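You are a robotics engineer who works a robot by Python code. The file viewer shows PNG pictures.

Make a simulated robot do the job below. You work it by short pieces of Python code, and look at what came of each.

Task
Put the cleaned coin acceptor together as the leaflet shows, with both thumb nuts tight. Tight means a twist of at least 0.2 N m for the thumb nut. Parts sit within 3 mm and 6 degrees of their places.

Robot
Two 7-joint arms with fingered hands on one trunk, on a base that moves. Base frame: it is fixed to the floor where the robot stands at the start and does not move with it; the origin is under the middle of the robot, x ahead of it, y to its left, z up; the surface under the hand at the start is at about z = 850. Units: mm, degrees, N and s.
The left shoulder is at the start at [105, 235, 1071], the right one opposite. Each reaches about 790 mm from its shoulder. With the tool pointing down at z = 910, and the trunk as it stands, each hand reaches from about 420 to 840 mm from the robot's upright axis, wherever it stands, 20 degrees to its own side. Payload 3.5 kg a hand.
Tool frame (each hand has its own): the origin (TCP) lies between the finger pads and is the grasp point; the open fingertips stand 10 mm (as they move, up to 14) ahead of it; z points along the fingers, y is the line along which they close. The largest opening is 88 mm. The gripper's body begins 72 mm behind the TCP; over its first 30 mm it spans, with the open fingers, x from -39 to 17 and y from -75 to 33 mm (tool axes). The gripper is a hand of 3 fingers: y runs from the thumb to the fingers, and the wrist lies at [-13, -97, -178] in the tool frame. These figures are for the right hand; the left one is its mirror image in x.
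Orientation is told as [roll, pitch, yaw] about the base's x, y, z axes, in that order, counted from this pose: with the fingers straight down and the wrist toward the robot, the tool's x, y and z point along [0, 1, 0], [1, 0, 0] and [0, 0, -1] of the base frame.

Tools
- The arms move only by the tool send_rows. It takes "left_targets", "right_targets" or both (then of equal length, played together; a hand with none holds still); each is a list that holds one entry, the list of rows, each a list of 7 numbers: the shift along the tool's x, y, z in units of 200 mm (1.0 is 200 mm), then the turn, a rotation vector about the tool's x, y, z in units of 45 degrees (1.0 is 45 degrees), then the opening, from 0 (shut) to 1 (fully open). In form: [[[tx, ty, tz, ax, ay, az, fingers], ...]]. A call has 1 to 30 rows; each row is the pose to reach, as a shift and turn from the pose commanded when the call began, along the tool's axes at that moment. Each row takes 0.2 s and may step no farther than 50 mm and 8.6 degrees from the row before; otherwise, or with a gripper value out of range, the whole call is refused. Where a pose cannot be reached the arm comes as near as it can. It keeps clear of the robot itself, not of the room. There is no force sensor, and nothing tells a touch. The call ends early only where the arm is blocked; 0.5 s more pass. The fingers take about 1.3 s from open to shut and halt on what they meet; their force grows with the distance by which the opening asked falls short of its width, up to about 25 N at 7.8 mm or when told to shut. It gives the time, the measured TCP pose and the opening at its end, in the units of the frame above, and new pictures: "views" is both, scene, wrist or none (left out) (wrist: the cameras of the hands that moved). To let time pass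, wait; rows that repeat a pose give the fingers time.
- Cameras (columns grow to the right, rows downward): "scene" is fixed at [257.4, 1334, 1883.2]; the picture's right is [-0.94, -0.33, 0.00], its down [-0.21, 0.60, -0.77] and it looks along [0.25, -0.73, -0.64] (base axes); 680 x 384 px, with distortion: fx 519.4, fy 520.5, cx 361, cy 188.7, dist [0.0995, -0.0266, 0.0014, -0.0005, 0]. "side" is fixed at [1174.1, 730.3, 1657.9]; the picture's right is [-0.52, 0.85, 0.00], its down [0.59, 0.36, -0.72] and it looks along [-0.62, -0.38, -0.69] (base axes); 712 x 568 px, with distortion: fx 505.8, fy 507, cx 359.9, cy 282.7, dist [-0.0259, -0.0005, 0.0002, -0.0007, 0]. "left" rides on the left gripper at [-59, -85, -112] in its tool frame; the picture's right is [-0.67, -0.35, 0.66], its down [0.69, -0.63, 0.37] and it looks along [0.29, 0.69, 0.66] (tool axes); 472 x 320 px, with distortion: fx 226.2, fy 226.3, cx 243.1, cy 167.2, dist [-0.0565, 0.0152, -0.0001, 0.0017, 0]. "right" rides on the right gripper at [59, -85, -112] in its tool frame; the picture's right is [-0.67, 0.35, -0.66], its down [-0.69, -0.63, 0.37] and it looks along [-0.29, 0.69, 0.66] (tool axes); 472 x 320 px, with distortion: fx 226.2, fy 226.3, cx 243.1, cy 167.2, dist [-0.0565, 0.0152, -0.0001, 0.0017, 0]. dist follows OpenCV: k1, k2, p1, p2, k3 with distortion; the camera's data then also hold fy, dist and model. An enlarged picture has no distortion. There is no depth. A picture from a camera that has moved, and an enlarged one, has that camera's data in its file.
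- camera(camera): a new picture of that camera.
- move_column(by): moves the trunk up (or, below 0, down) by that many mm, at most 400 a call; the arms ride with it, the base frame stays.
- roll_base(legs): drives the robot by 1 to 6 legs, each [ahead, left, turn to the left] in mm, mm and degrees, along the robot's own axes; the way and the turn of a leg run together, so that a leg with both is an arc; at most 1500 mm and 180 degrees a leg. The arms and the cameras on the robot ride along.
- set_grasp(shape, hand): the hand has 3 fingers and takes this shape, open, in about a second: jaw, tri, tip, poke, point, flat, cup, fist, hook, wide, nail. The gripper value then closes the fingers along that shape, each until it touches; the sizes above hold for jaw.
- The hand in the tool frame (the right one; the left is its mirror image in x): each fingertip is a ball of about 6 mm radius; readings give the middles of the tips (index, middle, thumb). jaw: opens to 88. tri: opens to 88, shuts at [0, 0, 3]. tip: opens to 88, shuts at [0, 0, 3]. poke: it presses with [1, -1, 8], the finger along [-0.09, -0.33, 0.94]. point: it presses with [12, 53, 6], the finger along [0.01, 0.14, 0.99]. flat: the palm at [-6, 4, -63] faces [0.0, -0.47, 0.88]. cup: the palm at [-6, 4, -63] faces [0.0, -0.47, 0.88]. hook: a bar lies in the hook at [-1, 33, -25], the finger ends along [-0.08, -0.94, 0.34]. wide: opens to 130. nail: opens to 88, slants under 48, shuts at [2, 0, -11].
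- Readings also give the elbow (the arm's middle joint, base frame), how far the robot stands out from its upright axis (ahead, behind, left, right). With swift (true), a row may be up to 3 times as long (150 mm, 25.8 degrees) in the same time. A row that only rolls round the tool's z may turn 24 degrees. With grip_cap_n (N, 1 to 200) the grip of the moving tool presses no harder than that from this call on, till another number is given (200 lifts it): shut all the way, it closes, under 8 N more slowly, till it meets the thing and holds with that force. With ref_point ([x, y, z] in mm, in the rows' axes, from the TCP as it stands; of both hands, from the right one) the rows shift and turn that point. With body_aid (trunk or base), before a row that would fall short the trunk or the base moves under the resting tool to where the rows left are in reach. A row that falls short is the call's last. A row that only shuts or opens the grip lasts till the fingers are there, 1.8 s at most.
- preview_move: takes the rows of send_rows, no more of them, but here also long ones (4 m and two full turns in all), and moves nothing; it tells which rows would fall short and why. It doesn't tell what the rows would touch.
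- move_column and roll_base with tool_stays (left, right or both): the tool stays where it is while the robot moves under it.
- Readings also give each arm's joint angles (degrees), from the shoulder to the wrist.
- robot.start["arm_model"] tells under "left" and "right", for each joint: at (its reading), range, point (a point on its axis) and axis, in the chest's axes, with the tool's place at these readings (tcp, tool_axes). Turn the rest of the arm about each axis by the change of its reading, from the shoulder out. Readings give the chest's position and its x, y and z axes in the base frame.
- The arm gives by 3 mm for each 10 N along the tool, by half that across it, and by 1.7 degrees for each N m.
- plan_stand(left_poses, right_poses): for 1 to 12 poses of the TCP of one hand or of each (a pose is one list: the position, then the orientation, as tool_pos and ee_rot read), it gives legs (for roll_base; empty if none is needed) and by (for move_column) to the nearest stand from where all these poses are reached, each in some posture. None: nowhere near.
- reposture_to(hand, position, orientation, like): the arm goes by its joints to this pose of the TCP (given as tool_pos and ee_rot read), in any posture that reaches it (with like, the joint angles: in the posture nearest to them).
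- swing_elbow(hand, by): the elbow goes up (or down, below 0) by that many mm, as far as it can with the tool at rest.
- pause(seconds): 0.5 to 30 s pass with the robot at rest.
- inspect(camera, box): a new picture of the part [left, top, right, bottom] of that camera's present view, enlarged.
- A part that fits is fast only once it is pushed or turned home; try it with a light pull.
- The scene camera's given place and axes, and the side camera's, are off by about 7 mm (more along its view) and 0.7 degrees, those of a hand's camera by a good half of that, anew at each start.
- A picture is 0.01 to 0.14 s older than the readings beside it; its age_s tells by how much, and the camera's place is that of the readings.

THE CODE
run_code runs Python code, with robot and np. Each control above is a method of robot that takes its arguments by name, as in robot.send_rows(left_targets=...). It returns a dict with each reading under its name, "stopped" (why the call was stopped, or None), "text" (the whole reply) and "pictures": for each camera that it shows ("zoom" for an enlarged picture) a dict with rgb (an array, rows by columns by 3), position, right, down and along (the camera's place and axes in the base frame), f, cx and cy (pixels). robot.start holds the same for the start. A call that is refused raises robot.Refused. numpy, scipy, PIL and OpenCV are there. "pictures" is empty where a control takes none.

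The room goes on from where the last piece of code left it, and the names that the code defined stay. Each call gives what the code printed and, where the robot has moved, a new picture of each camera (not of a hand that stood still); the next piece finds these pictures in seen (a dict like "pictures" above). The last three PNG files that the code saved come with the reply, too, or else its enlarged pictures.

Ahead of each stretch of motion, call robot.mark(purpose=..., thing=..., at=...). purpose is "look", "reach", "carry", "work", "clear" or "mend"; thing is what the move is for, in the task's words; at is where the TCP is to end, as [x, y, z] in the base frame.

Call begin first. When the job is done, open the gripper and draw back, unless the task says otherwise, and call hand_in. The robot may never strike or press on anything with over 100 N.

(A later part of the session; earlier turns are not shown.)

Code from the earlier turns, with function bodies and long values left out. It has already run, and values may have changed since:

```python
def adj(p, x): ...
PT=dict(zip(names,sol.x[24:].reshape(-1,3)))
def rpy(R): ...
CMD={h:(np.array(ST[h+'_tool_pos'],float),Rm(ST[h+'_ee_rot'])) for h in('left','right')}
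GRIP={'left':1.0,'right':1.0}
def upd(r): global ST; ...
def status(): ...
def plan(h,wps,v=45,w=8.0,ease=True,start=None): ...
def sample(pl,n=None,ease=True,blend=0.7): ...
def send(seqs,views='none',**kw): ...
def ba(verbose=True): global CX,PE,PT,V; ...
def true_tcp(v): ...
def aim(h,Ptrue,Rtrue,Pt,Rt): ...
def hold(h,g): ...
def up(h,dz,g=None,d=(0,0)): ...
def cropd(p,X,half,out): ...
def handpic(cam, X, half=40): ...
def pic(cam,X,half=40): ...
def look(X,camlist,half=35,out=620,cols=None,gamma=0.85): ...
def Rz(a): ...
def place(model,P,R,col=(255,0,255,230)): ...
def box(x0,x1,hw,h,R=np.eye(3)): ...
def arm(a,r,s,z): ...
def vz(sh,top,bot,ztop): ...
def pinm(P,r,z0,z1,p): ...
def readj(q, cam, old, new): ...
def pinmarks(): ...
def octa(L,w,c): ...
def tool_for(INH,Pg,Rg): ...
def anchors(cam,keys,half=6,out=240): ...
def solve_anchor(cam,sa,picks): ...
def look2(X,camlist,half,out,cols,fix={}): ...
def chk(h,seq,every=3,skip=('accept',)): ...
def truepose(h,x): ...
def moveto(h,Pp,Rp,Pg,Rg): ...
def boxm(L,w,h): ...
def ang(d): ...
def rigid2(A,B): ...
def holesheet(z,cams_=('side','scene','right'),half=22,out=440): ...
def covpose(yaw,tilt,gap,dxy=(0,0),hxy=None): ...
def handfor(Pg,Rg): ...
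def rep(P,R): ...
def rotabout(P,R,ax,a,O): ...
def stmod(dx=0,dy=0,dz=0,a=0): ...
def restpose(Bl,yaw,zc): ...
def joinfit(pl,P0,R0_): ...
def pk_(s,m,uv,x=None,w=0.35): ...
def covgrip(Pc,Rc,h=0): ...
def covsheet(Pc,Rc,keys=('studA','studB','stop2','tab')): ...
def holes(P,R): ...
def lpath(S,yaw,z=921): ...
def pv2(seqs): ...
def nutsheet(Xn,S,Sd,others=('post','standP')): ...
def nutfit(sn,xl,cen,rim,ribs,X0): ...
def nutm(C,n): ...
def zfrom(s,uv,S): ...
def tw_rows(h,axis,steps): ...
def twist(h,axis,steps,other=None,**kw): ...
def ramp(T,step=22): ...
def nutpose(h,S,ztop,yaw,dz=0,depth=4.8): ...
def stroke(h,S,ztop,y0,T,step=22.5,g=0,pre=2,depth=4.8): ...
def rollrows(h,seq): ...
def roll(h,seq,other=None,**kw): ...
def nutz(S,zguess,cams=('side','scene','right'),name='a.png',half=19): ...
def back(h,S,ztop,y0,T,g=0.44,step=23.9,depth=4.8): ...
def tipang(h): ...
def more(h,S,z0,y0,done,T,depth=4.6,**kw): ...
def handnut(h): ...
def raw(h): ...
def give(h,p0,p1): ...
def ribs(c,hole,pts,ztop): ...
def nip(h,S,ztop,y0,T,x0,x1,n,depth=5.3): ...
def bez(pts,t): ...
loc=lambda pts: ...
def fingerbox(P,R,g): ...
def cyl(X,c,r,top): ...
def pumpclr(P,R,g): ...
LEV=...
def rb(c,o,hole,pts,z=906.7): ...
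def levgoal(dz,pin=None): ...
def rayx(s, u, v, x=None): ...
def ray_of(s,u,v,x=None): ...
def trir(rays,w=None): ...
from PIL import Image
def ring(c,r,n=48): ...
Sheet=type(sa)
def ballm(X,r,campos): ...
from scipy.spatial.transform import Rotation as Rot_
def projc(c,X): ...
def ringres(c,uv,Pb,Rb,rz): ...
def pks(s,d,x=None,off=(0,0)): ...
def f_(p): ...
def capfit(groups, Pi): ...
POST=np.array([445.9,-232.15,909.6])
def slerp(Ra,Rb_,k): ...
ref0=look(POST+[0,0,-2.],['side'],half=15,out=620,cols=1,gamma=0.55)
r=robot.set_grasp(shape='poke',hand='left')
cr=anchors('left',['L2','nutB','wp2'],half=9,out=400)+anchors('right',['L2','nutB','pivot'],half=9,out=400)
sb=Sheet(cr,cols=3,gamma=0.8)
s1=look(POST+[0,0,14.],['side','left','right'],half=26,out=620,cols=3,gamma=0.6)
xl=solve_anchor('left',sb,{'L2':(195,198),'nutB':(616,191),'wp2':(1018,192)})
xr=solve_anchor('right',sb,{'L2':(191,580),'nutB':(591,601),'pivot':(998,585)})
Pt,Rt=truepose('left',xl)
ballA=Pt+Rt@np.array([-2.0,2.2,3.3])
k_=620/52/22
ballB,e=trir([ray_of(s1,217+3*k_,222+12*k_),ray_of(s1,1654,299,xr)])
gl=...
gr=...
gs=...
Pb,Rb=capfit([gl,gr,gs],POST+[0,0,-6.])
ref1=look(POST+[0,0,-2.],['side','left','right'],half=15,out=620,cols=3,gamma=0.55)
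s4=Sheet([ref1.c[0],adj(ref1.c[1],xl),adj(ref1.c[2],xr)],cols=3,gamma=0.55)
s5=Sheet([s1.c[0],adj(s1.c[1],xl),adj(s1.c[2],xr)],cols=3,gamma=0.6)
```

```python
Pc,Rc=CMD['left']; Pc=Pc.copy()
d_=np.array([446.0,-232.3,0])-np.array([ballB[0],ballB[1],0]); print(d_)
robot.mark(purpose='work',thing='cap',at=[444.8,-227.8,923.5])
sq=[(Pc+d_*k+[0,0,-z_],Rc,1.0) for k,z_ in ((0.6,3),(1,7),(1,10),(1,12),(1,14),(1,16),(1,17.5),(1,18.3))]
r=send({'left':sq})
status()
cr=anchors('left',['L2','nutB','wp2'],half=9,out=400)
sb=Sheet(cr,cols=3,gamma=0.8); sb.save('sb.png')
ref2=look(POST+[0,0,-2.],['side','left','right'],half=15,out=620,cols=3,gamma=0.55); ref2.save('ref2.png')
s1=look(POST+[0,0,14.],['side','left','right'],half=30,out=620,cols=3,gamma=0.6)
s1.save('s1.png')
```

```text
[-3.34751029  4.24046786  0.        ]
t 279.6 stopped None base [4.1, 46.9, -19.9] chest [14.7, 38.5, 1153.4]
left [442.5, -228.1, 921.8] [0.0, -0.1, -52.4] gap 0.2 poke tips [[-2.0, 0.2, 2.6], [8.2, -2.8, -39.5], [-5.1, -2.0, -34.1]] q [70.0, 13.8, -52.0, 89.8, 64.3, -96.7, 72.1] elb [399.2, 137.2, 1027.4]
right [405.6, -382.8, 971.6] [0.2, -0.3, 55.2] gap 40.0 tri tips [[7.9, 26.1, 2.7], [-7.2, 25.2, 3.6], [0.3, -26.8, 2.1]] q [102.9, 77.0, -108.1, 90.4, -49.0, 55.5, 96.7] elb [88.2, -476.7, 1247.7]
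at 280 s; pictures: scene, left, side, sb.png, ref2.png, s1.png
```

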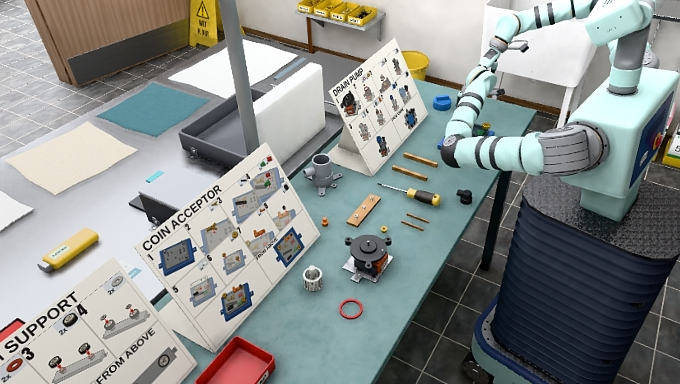

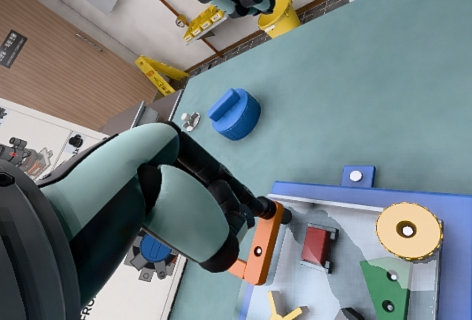

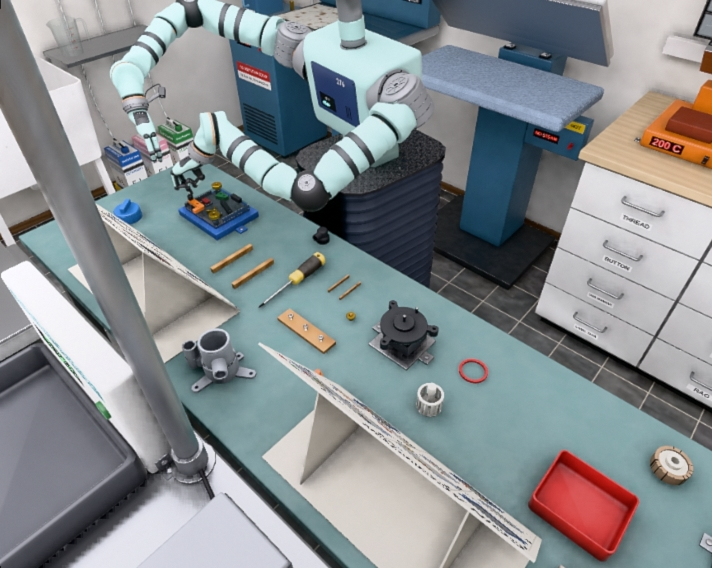

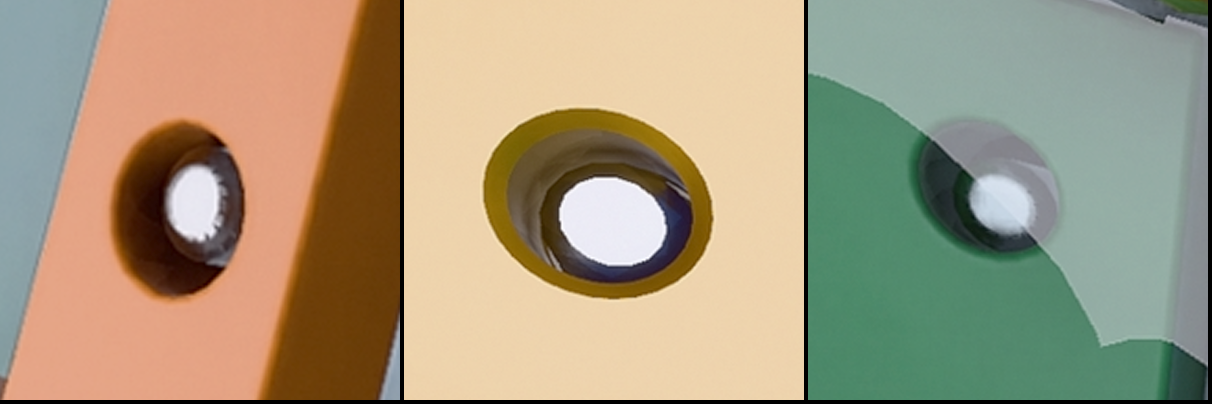

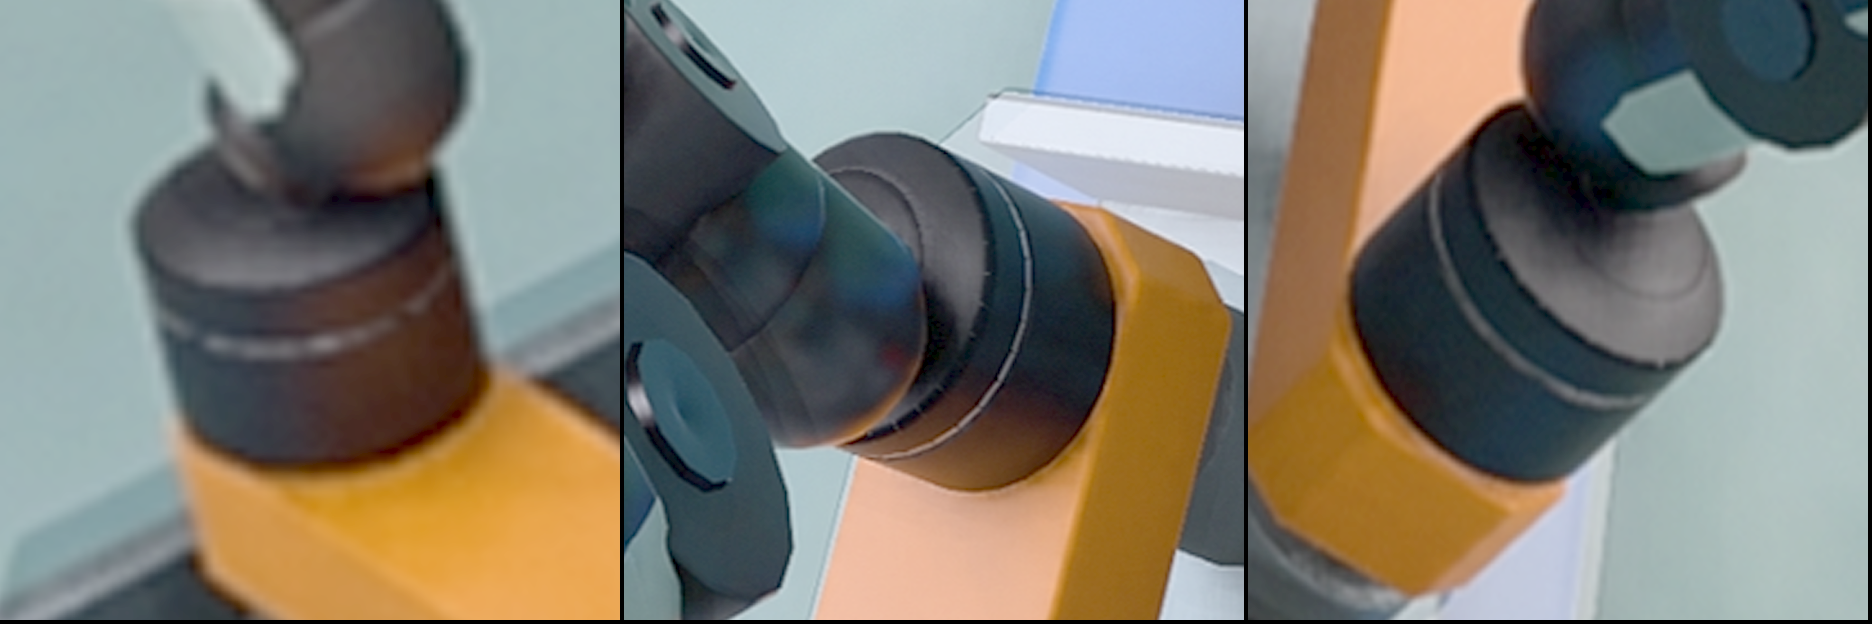

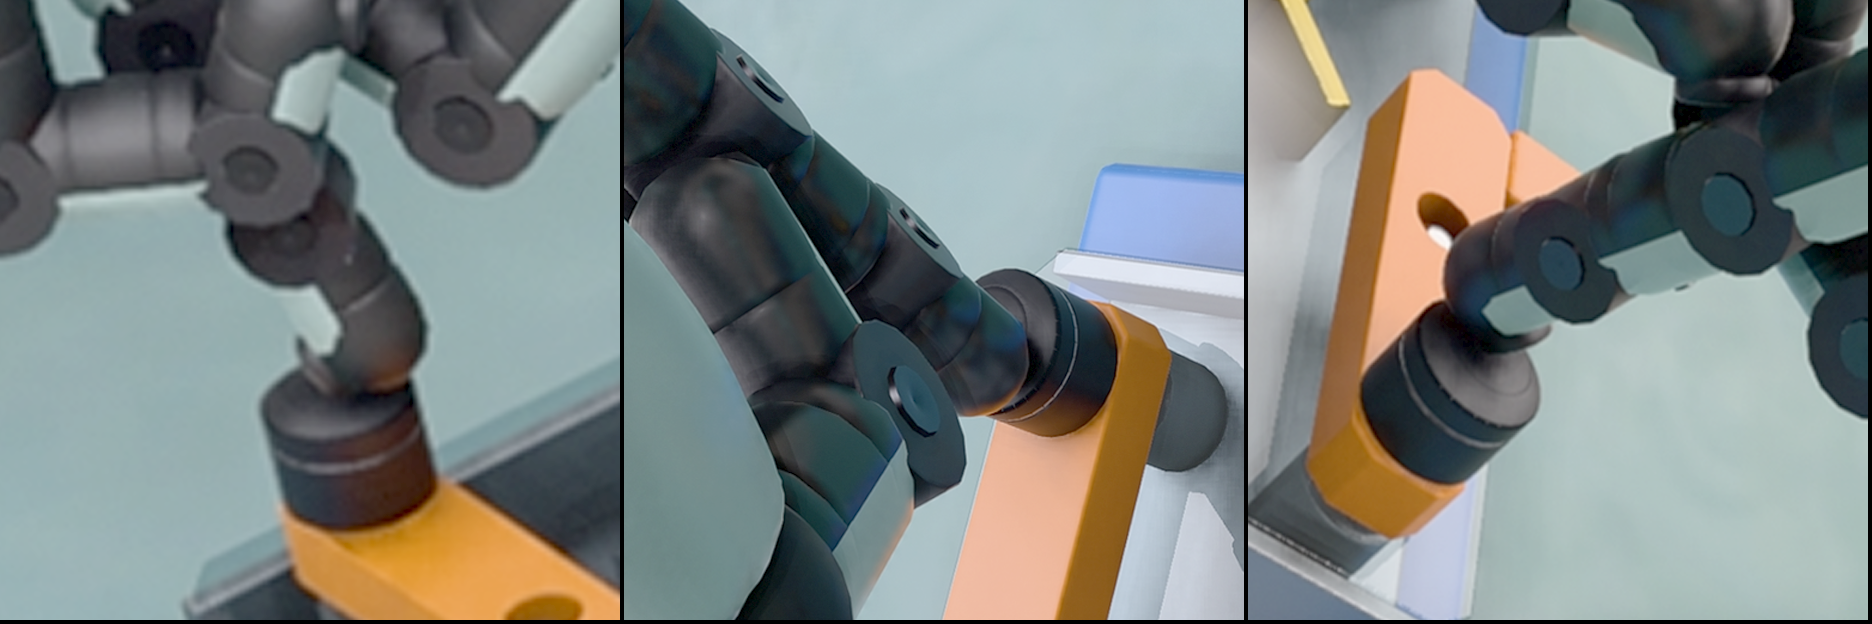

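```python
xl2=solve_anchor('left',sb,{'L2':(178,209),'nutB':(598,203),'wp2':(1002,204)})
Pt2,Rt2=truepose('left',xl2); print(Pt2.round(2),np.round(rpy(Rt2),2),(Pt2-CMD['left'][0]).round(2))
import cv2
def shift(a,b,box):
    A=cv2.cvtColor(np.asarray(a['rgb'],np.uint8),cv2.COLOR_RGB2GRAY).astype(np.float32); B=cv2.cvtColor(np.asarray(b['rgb'],np.uint8),cv2.COLOR_RGB2GRAY).astype(np.float32)
    A=cv2.GaussianBlur(A,(0,0),3);B=cv2.GaussianBlur(B,(0,0),3)
    l,t,rr,bb=box; res=cv2.matchTemplate(B[t-25:bb+25,l-25:rr+25],A[t:bb,l:rr],cv2.TM_CCOEFF_NORMED); j=np.unravel_index(res.argmax(),res.shape); return j[1]-25,j[0]-25,round(float(res.max()),3)
print('cap bottom',shift(ref1.c[0],ref2.c[0],(215,400,460,490)),'cap left',shift(ref1.c[0],ref2.c[0],(110,240,260,400)),'lever',shift(ref1.c[0],ref2.c[0],(150,490,330,590)), 'lever2',shift(ref1.c[0],ref2.c[0],(505,300,590,450)))
print('ref0-ref1',shift(ref0.c[0],ref1.c[0],(215,400,460,490)))
```

```text
left anchor [0.58 0.12 1.  ] [0.04 0.18 0.08] res [0.06, -0.03, -0.01, -0.05, -0.04, 0.09]
[ 444.18 -227.54  922.23] [-1.500e-01  3.000e-02 -5.241e+01] [-1.48  1.09  5.53]
cap bottom (np.int64(6), np.int64(-5), 0.994) cap left (np.int64(6), np.int64(-8), 0.994) lever (np.int64(0), np.int64(2), 0.993) lever2 (np.int64(2), np.int64(2), 0.989)
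ref0-ref1 (np.int64(1), np.int64(0), 0.999)
at 280 s; pictures: none, as the robot has not moved
```

```python
Pc,Rc=CMD['left']; Pc=Pc.copy()
r=send({'left':[(Pc+[0,0,-z_],Rc,1.0) for z_ in (1.6,3.0,3.6)]})
status()
sb=Sheet(anchors('left',['L2','nutB','wp2'],half=9,out=400),cols=3,gamma=0.8); sb.save('sb.png')
Pcmd_press=CMD['left'][0].copy()
ref3=look(POST+[0,0,-2.],['side','left','right'],half=15,out=620,cols=3,gamma=0.55); ref3.save('ref3.png')
print('under load',shift(ref2.c[0],ref3.c[0],(215,400,460,490)),shift(ref2.c[0],ref3.c[0],(110,240,260,400)))
robot.mark(purpose='clear',thing='cap',at=[446.0,-232.1,936.0])
Pu=np.array([447.0,-232.9,935.0])
r=send({'left':[(Pc+[0,0,3],Rc,1.0),(Pc+[0.3,-1,10],Rc,1.0),(Pu,Rc,1.0)]})
status()
ref4=look(POST+[0,0,-2.],['side','left','right'],half=15,out=620,cols=3,gamma=0.55); ref4.save('ref4.png')
print('free vs loaded',shift(ref3.c[0],ref4.c[0],(215,400,460,490)),shift(ref3.c[0],ref4.c[0],(110,240,260,400)))
print('free vs before',shift(ref1.c[0],ref4.c[0],(215,400,460,490)),shift(ref1.c[0],ref4.c[0],(110,100,460,300)))
```

```text
t 280.3 stopped None base [4.2, 46.9, -19.9] chest [13.5, 38.7, 1154.3]
left [442.8, -228.5, 921.5] [-0.1, -0.3, -52.4] gap 0.2 poke tips [[-1.8, -1.0, 2.4], [8.2, -2.8, -39.5], [-5.1, -2.0, -34.1]] q [69.9, 13.7, -52.0, 89.5, 63.9, -96.1, 71.8] elb [399.2, 137.2, 1027.4]
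right [405.2, -382.5, 971.6] [0.2, -0.3, 55.2] gap 40.0 tri tips [[7.9, 26.1, 2.7], [-7.2, 25.2, 3.6], [0.3, -26.8, 2.1]] q [102.9, 76.9, -108.1, 90.3, -48.9, 55.6, 96.6] elb [86.5, -473.4, 1246.2]
under load (np.int64(0), np.int64(0), 0.999) (np.int64(0), np.int64(-1), 0.999)
t 281.4 stopped None base [4.1, 46.9, -19.9] chest [15.9, 37.5, 1152.8]
left [444.0, -231.5, 935.2] [0.0, 0.2, -52.3] gap 0.2 poke tips [[-2.3, -0.2, 2.4], [8.2, -2.8, -39.5], [-5.2, -3.0, -34.8]] q [71.6, 13.3, -51.2, 89.1, 66.2, -98.4, 72.7] elb [401.9, 131.1, 1034.9]
right [406.4, -383.2, 970.7] [0.1, -0.4, 55.1] gap 40.0 tri tips [[7.9, 26.1, 2.7], [-7.2, 25.2, 3.6], [0.3, -26.8, 2.1]] q [103.1, 77.1, -108.2, 90.6, -49.1, 55.5, 96.8] elb [85.1, -475.6, 1248.4]
free vs loaded (np.int64(-10), np.int64(-7), 0.99) (np.int64(-13), np.int64(-6), 0.989)
free vs before (np.int64(-4), np.int64(-13), 0.983) (np.int64(-6), np.int64(-14), 0.995)
at 281 s; pictures: scene, left, side, sb.png, ref3.png, ref4.png
```

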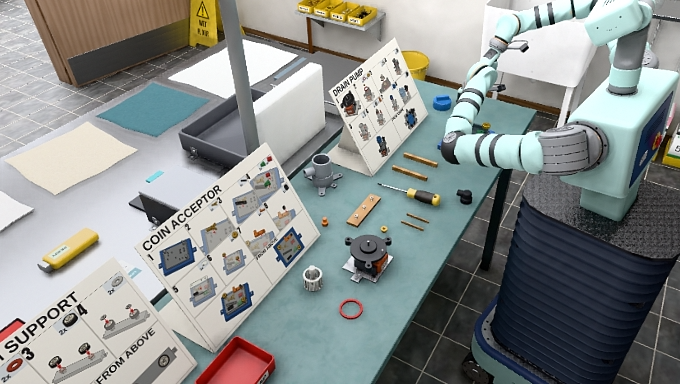

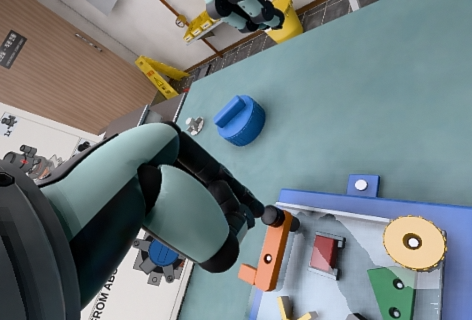

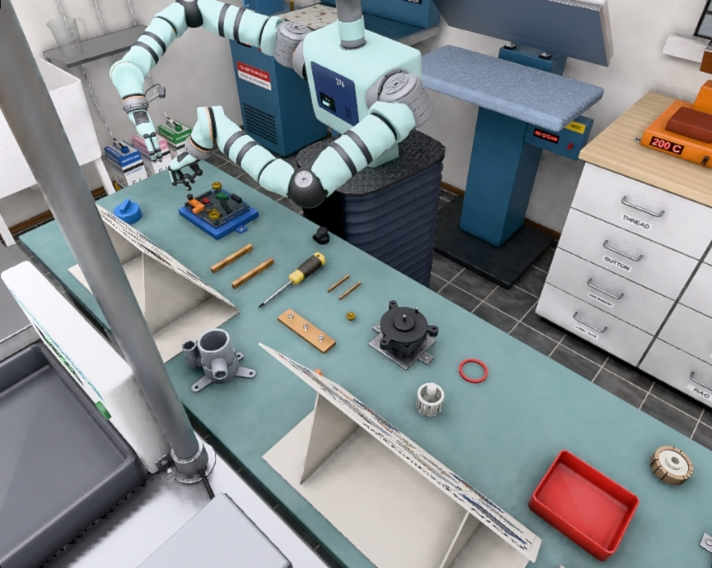

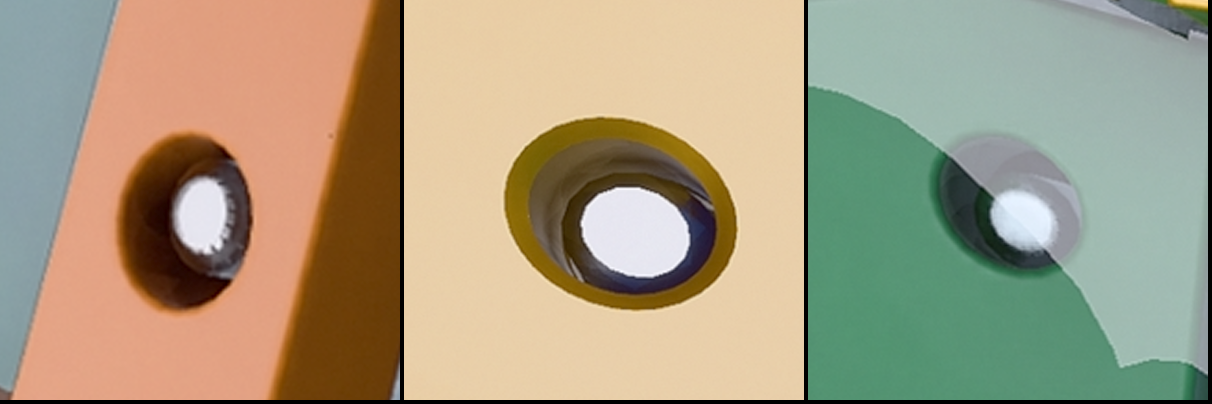

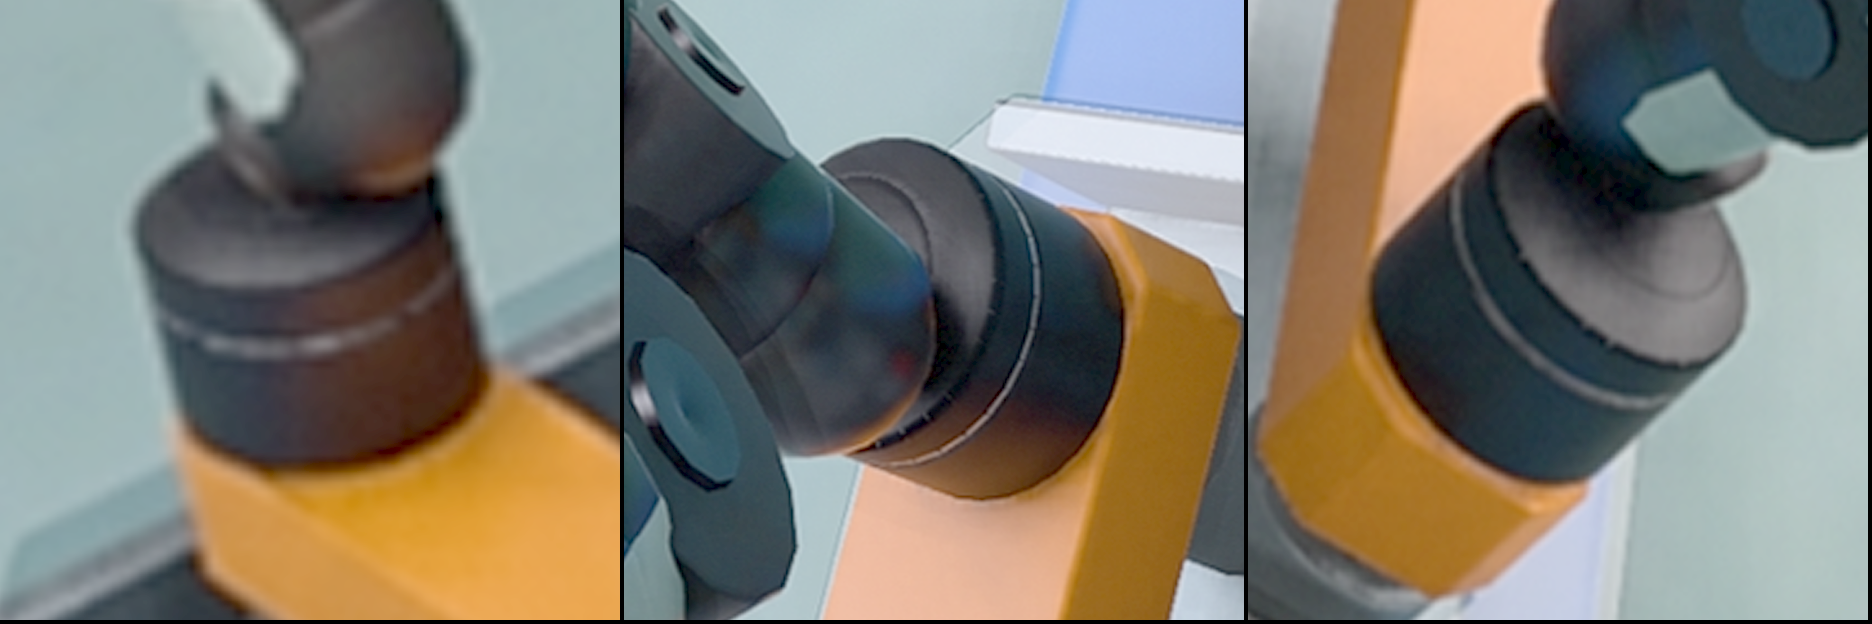

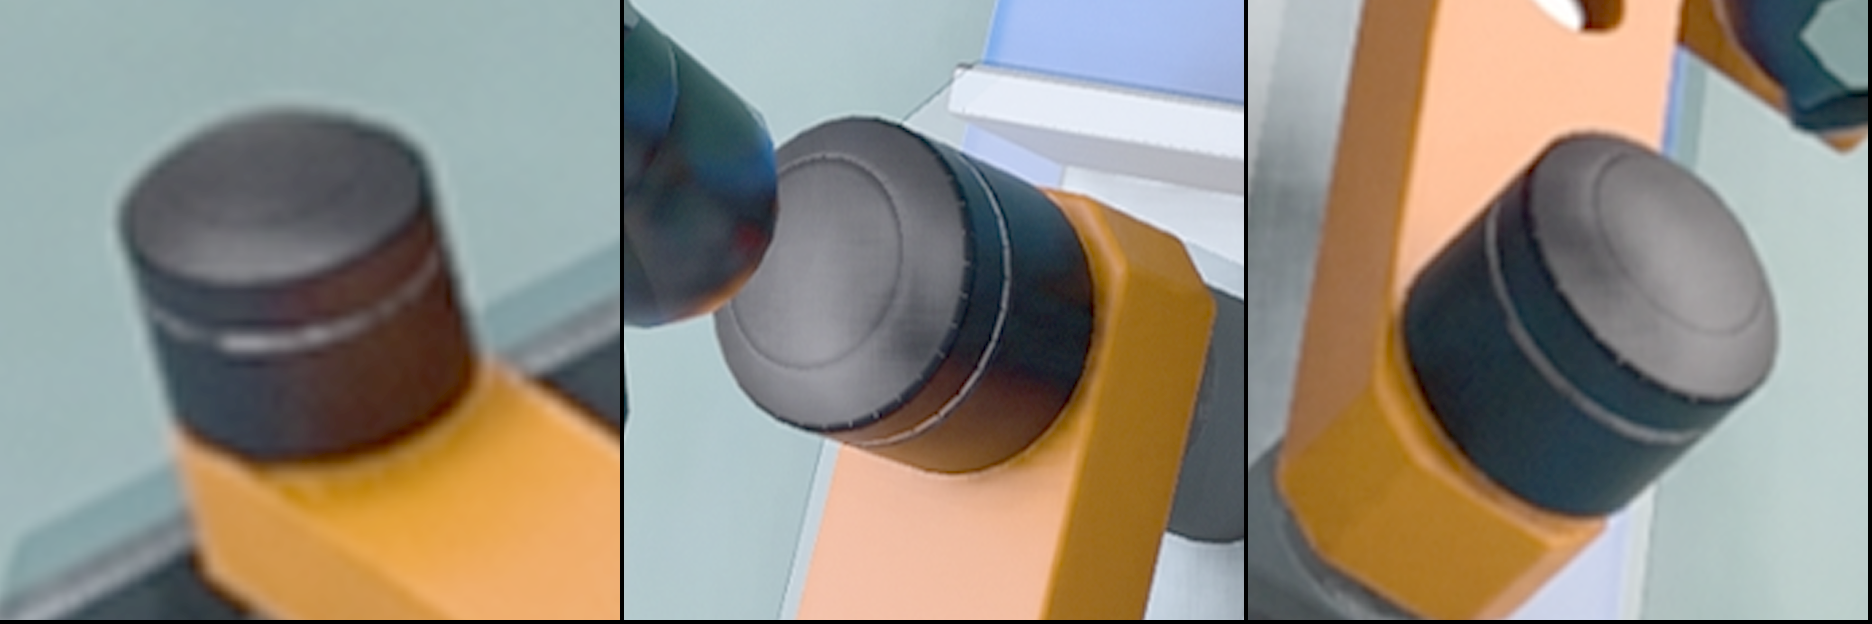

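```python
cr=anchors('left',['L2','nutB','wp2'],half=9,out=400)+anchors('right',['L2','nutB','pivot'],half=9,out=400)
sb=Sheet(cr,cols=3,gamma=0.8); sb.save('sb.png')
```

```text
at 281 s; pictures: sb.png
```

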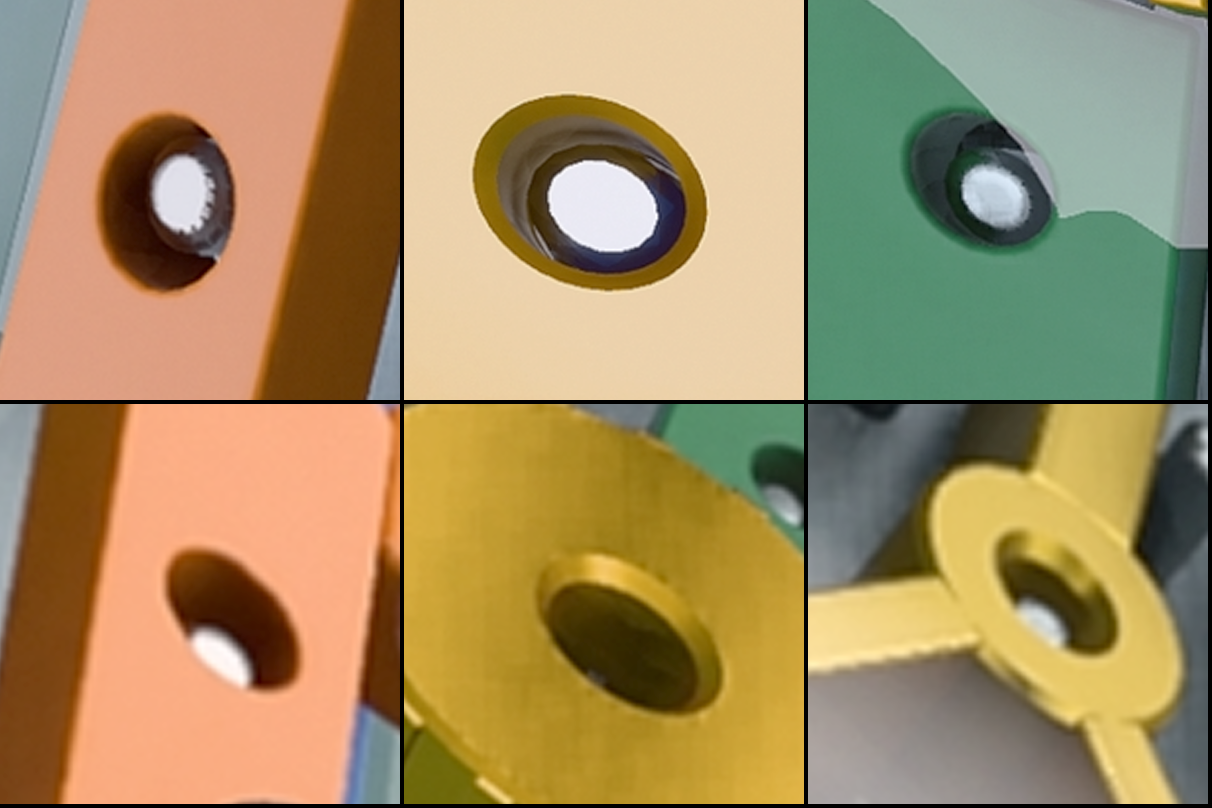

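```python
xl4=solve_anchor('left',sb,{'L2':(166,203),'nutB':(590,193),'wp2':(994,196)})
xr4=solve_anchor('right',sb,{'L2':(233,619),'nutB':(629,633),'pivot':(1041,625)})
kk=np.array([3,12])*20.7/22
print('after')
gl=pks(ref4,{'in':[(828,156),(902,240),(810,367),(875,330),(880,180),(755,340)],'rim':[(966,260),(962,203),(955,325),(905,398),(850,426),(940,155)],'gr':[(1008,270),(992,200),(985,360),(930,422),(870,443)],'bot':[(1094,310),(1075,385),(1020,450),(960,473),(1065,215)]},xl4)
gr=pks(ref4,{'in':[(1630,152),(1597,195),(1730,330),(1761,295),(1635,275),(1680,314)],'rim':[(1535,235),(1572,318),(1620,362),(1690,398),(1535,185)],'gr':[(1492,250),(1530,345),(1590,408),(1670,438)],'bot':[(1404,325),(1430,410),(1500,480),(1580,518)]},xr4)
gs=pks(ref4,{'rim':[(240,286),(330,274),(405,228),(150,258),(122,215),(426,180)],'gr':[(250,344),(340,330),(420,278),(170,322)],'bot':[(290,462),(220,455),(400,435),(465,385)]},None,kk)
Pa,Ra=capfit([gl,gr,gs],POST+[0,0,-7.])
print('before')
gl=pks(ref1,{'in':[(860,162),(936,255),(838,373),(905,340),(912,186),(763,275)],'rim':[(1003,265),(998,212),(985,333),(935,408),(880,434),(978,165)],'gr':[(1043,280),(1028,210),(1020,360),(965,428),(905,450)],'bot':[(1126,320),(1108,392),(1050,460),(990,481),(1098,225)]},xl)
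gr=pks(ref1,{'in':[(1585,118),(1549,160),(1685,299),(1714,265),(1588,243),(1635,283)],'rim':[(1487,195),(1525,282),(1578,333),(1650,368),(1487,150)],'gr':[(1446,210),(1480,310),(1540,372),(1625,407)],'bot':[(1358,290),(1385,378),(1455,450),(1535,486)]},xr)
gs=pks(ref1,{'rim':[(245,298),(335,286),(410,242),(155,270),(128,230),(433,195)],'gr':[(255,357),(345,343),(425,293),(175,337)],'bot':[(295,474),(225,467),(405,447),(470,397)]},None,kk)
Pb_,Rb_=capfit([gl,gr,gs],POST+[0,0,-7.])
```

```text
left anchor [1.02 0.61 1.34] [0.07 0.25 0.13] res [0.08, -0.05, -0.01, -0.01, -0.04, 0.07]
right anchor [ 0.   -0.68  0.13] [-0.01 -0.36  0.25] res [-0.03, 0.09, 0.06, -0.07, -0.03, -0.02]
after
bottom [ 445.71 -232.75  902.49] axis [-0.001  0.013  1.   ] tilt 0.8 offs [-0.23  0.1   0.24  0.16  0.1  -0.06  0.06 -0.2  -0.17] rms 1.5
before
bottom [ 445.53 -232.41  902.11] axis [0.001 0.011 1.   ] tilt 0.6 offs [-0.33  0.28  0.56  0.03 -0.05 -0.19  0.3  -0.22 -0.37] rms 1.58
at 281 s; pictures: none, as the robot has not moved
```

```python
def shift2(a,b,box,m=70):
    A=cv2.cvtColor(np.asarray(a['rgb'],np.uint8),cv2.COLOR_RGB2GRAY).astype(np.float32); B=cv2.cvtColor(np.asarray(b['rgb'],np.uint8),cv2.COLOR_RGB2GRAY).astype(np.float32)
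    gr_=lambda I:np.hypot(cv2.Sobel(cv2.GaussianBlur(I,(0,0),2.5),cv2.CV_32F,1,0),cv2.Sobel(cv2.GaussianBlur(I,(0,0),2.5),cv2.CV_32F,0,1))
    A=np.sqrt(gr_(A));B=cv2.copyMakeBorder(np.sqrt(gr_(B)),m,m,m,m,cv2.BORDER_REPLICATE)
    l,t,rr,bb=box; res=cv2.matchTemplate(B[t:bb+2*m,l:rr+2*m],A[t:bb,l:rr],cv2.TM_CCOEFF_NORMED); j=np.unravel_index(res.argmax(),res.shape); return np.array([j[1]-m,j[0]-m]),round(float(res.max()),2)
boxes={0:((140,150,470,400),(150,490,330,590)),1:((290,260,490,470),(495,170,600,330)),2:((150,150,420,470),(5,400,300,590))}
A_=[];b_=[]
for i,(bc,bl) in boxes.items():
    sc_,q1=shift2(ref1.c[i],ref4.c[i],bc); sl_,q2=shift2(ref1.c[i],ref4.c[i],bl)
    X0=np.array([446,-232.2,908.]); X1=np.array([446,-238,899.])
    par=(projc(ref4.c[i],X0)[0][0]-projc(ref1.c[i],X0)[0][0])-(projc(ref4.c[i],X1)[0][0]-projc(ref1.c[i],X1)[0][0])
    rel=sc_-sl_-par; print(i,sc_,q1,sl_,q2,par.round(1),rel.round(1))
    J=np.stack([projc(ref4.c[i],X0+e_)[0][0]-projc(ref4.c[i],X0)[0][0] for e_ in np.eye(3)],1); A_.append(J); b_.append(rel)
A_=np.vstack(A_);b_=np.concatenate(b_); x_=np.linalg.lstsq(A_,b_,rcond=None)[0]; print('cap shift',x_.round(2),'res px',(A_@x_-b_).round(1))
x2=np.linalg.lstsq(A_[:,:2],b_,rcond=None)[0]; print('if no rise',x2.round(2),(A_[:,:2]@x2-b_).round(1))
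```

```text
0 [ -6 -14] 0.93 [0 0] 0.93 [0. 0.] [ -6. -14.]
1 [-34  -6] 0.92 [-25   2] 0.91 [-1.6  0.9] [-7.4 -8.9]
2 [45 31] 0.94 [40 33] 0.87 [-0.2 -0.1] [ 5.2 -1.9]
cap shift [-0.07 -0.3   0.63] res px [-0.5  0.5  1.9 -0.2  1.5 -0.8]
if no rise [ 0.07 -0.31] [ 0.3 12.8  6.9  2.4 -3.8  7.5]
at 281 s; pictures: none, as the robot has not moved
```

```python
Pc,Rc=CMD['left']; Pr,Rr=CMD['right']
sl=sample(plan('left',[([Pc[0]-2,Pc[1]+4,975,0,0,-52],1.0),([440,-110,1012,0,0,-44],1.0),([440,60,1020,0,0,-30],1.0)],v=42,w=8))
n_=len(sl)
sr=sample(plan('right',[([385,-400,1015,0,0,45],1.0)],v=42,w=8),n=n_)
print(n_,len(sr)); chk('left',sl); chk('right',sr)
if pv2({'left':sl,'right':sr}):
    robot.mark(purpose='clear',thing='coin acceptor',at=[440,60,1020])
    r=send({'left':sl,'right':sr},grip_cap_n=200)
    r=robot.set_grasp(shape='jaw',hand='left'); upd(r); GRIP['left']=1.0
status()
sF=look(np.array([415,-172,893.]),['side','scene','right'],half=105,out=900,cols=2,gamma=0.8); sF.save('sF.png')
```

```text
10 10
worst (105, 'elbowpart', 'fore0.0', [446.0, -231.0, 955.0]) end q [57.0, 61.0, -30.0, 141.0, 101.0, -124.0, 109.0] elb [407.0, 381.0, 1087.0]
worst (209, 'drainleaf', 'h2', [404.0, -386.0, 973.0]) end q [111.0, 84.0, -111.0, 96.0, -54.0, 54.0, 111.0] elb [48.0, -482.0, 1269.0]
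10 10 every row is in reach
t 284.8 stopped None base [4.1, 46.9, -19.9] chest [16.3, 38.7, 1152.6]
left [437.3, 61.4, 1021.3] [0.3, 0.1, -29.9] gap 82.0 jaw tips [[-4.5, 48.2, 3.1], [8.6, 45.7, 4.4], [0.1, -46.4, 1.5]] q [59.6, 63.6, -33.3, 142.2, 101.2, -121.4, 110.1] elb [409.3, 389.3, 1103.4]
right [385.4, -399.3, 1015.3] [0.0, 0.2, 45.2] gap 87.0 tri tips [[7.2, 46.5, 3.0], [-6.7, 49.7, 2.6], [0.5, -52.0, 1.1]] q [111.1, 85.3, -111.0, 97.2, -54.5, 54.5, 111.0] elb [44.2, -479.2, 1271.6]
at 285 s; pictures: scene, right, left, side, sF.png
```

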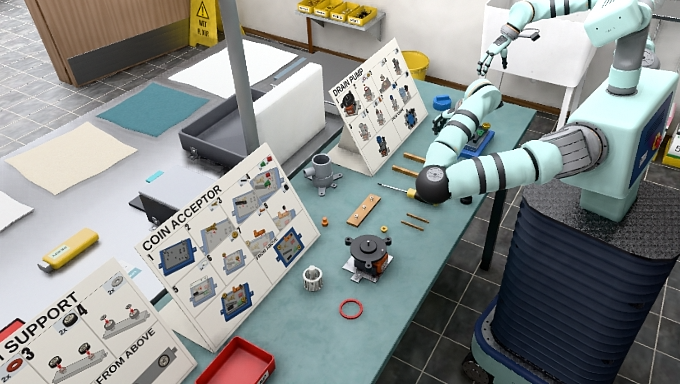

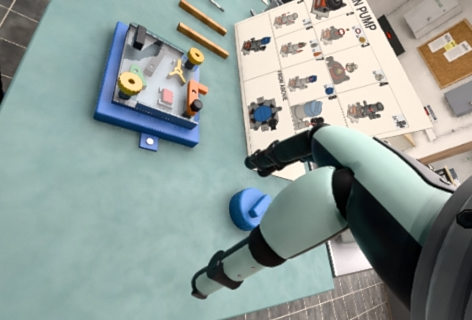

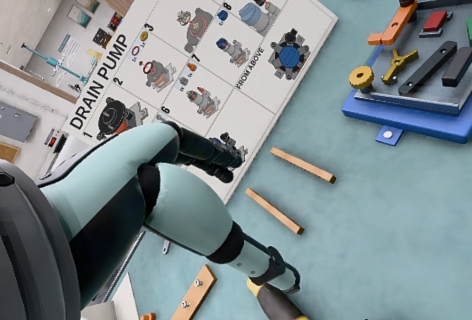

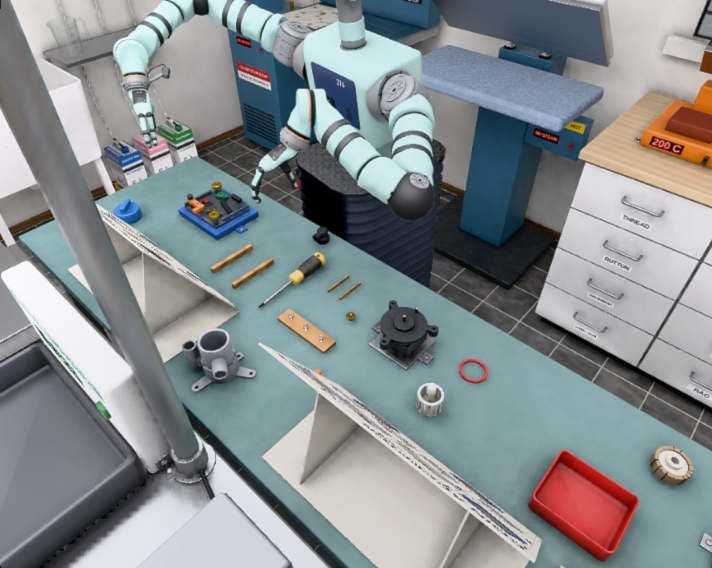

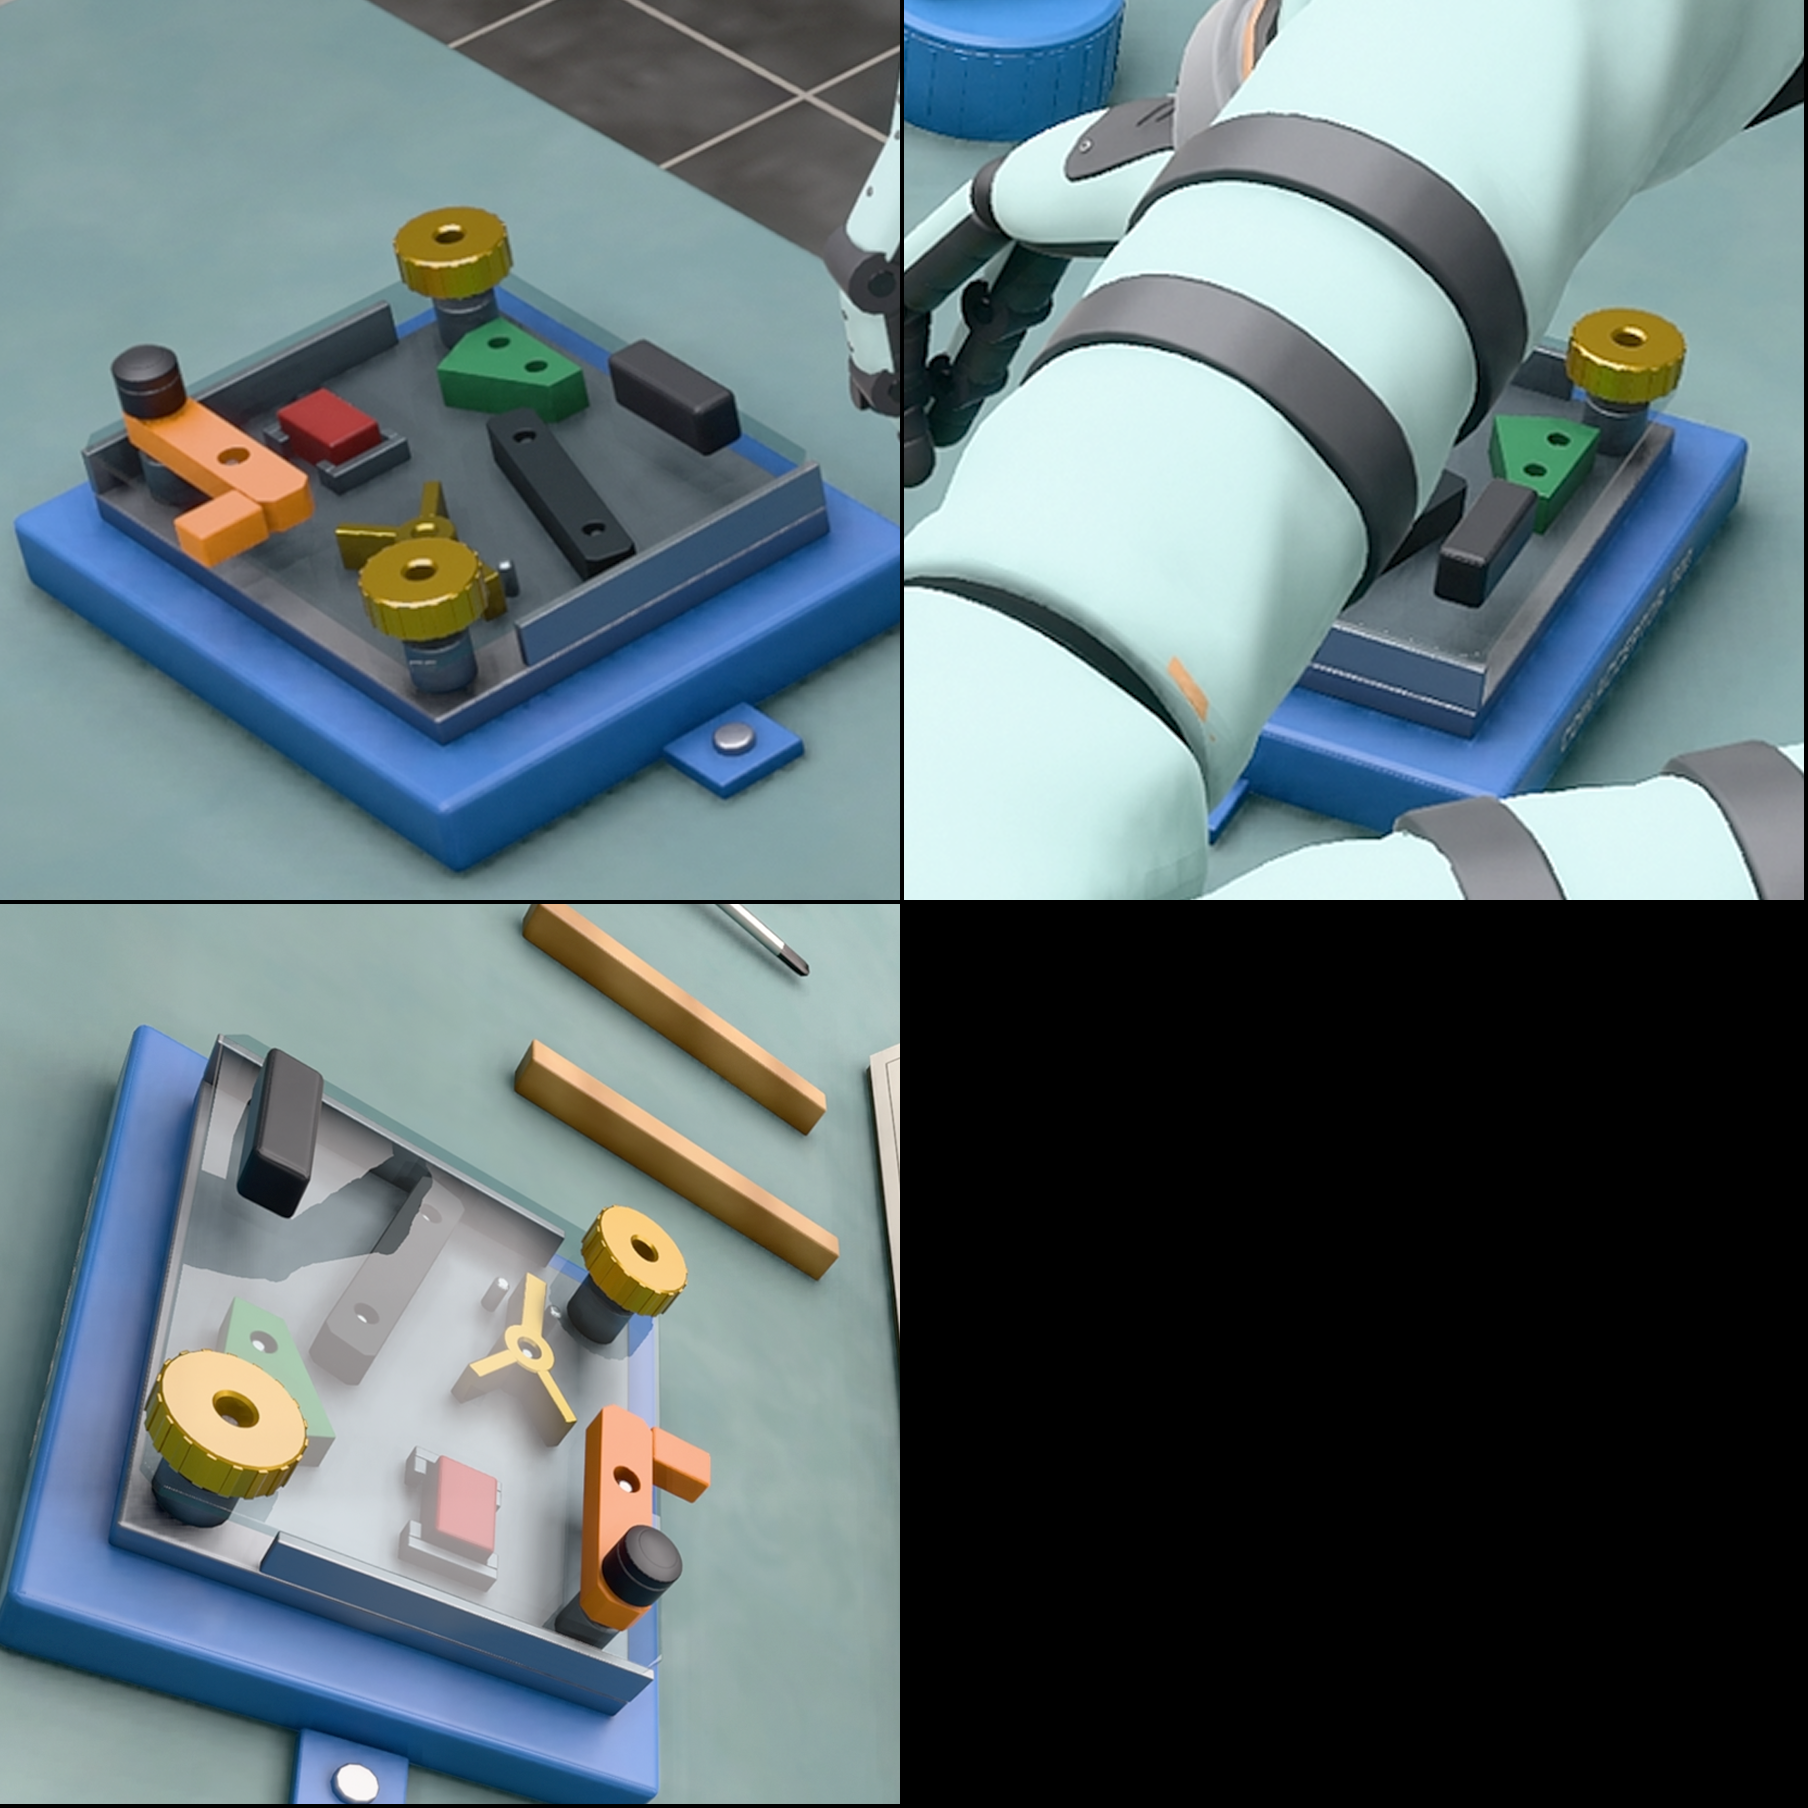

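```python
a0=np.asarray(robot.start['pictures']['side']['rgb'],np.uint8); a1=np.asarray(robot.camera(camera='side')['pictures']['side']['rgb'],np.uint8)
crop=lambda a:cv2.resize(a[160:568,60:712],None,fx=1.44,fy=1.44,interpolation=cv2.INTER_CUBIC)
df=np.clip(cv2.absdiff(cv2.GaussianBlur(a0,(0,0),1),cv2.GaussianBlur(a1,(0,0),1)).astype(int)*3,0,255).astype(np.uint8)
Image.fromarray(np.vstack([np.hstack([crop(a0),crop(a1)]),np.hstack([crop(df),np.zeros_like(crop(df))])])).save('cmp.png')
```

```text
at 285 s; pictures: cmp.png
```

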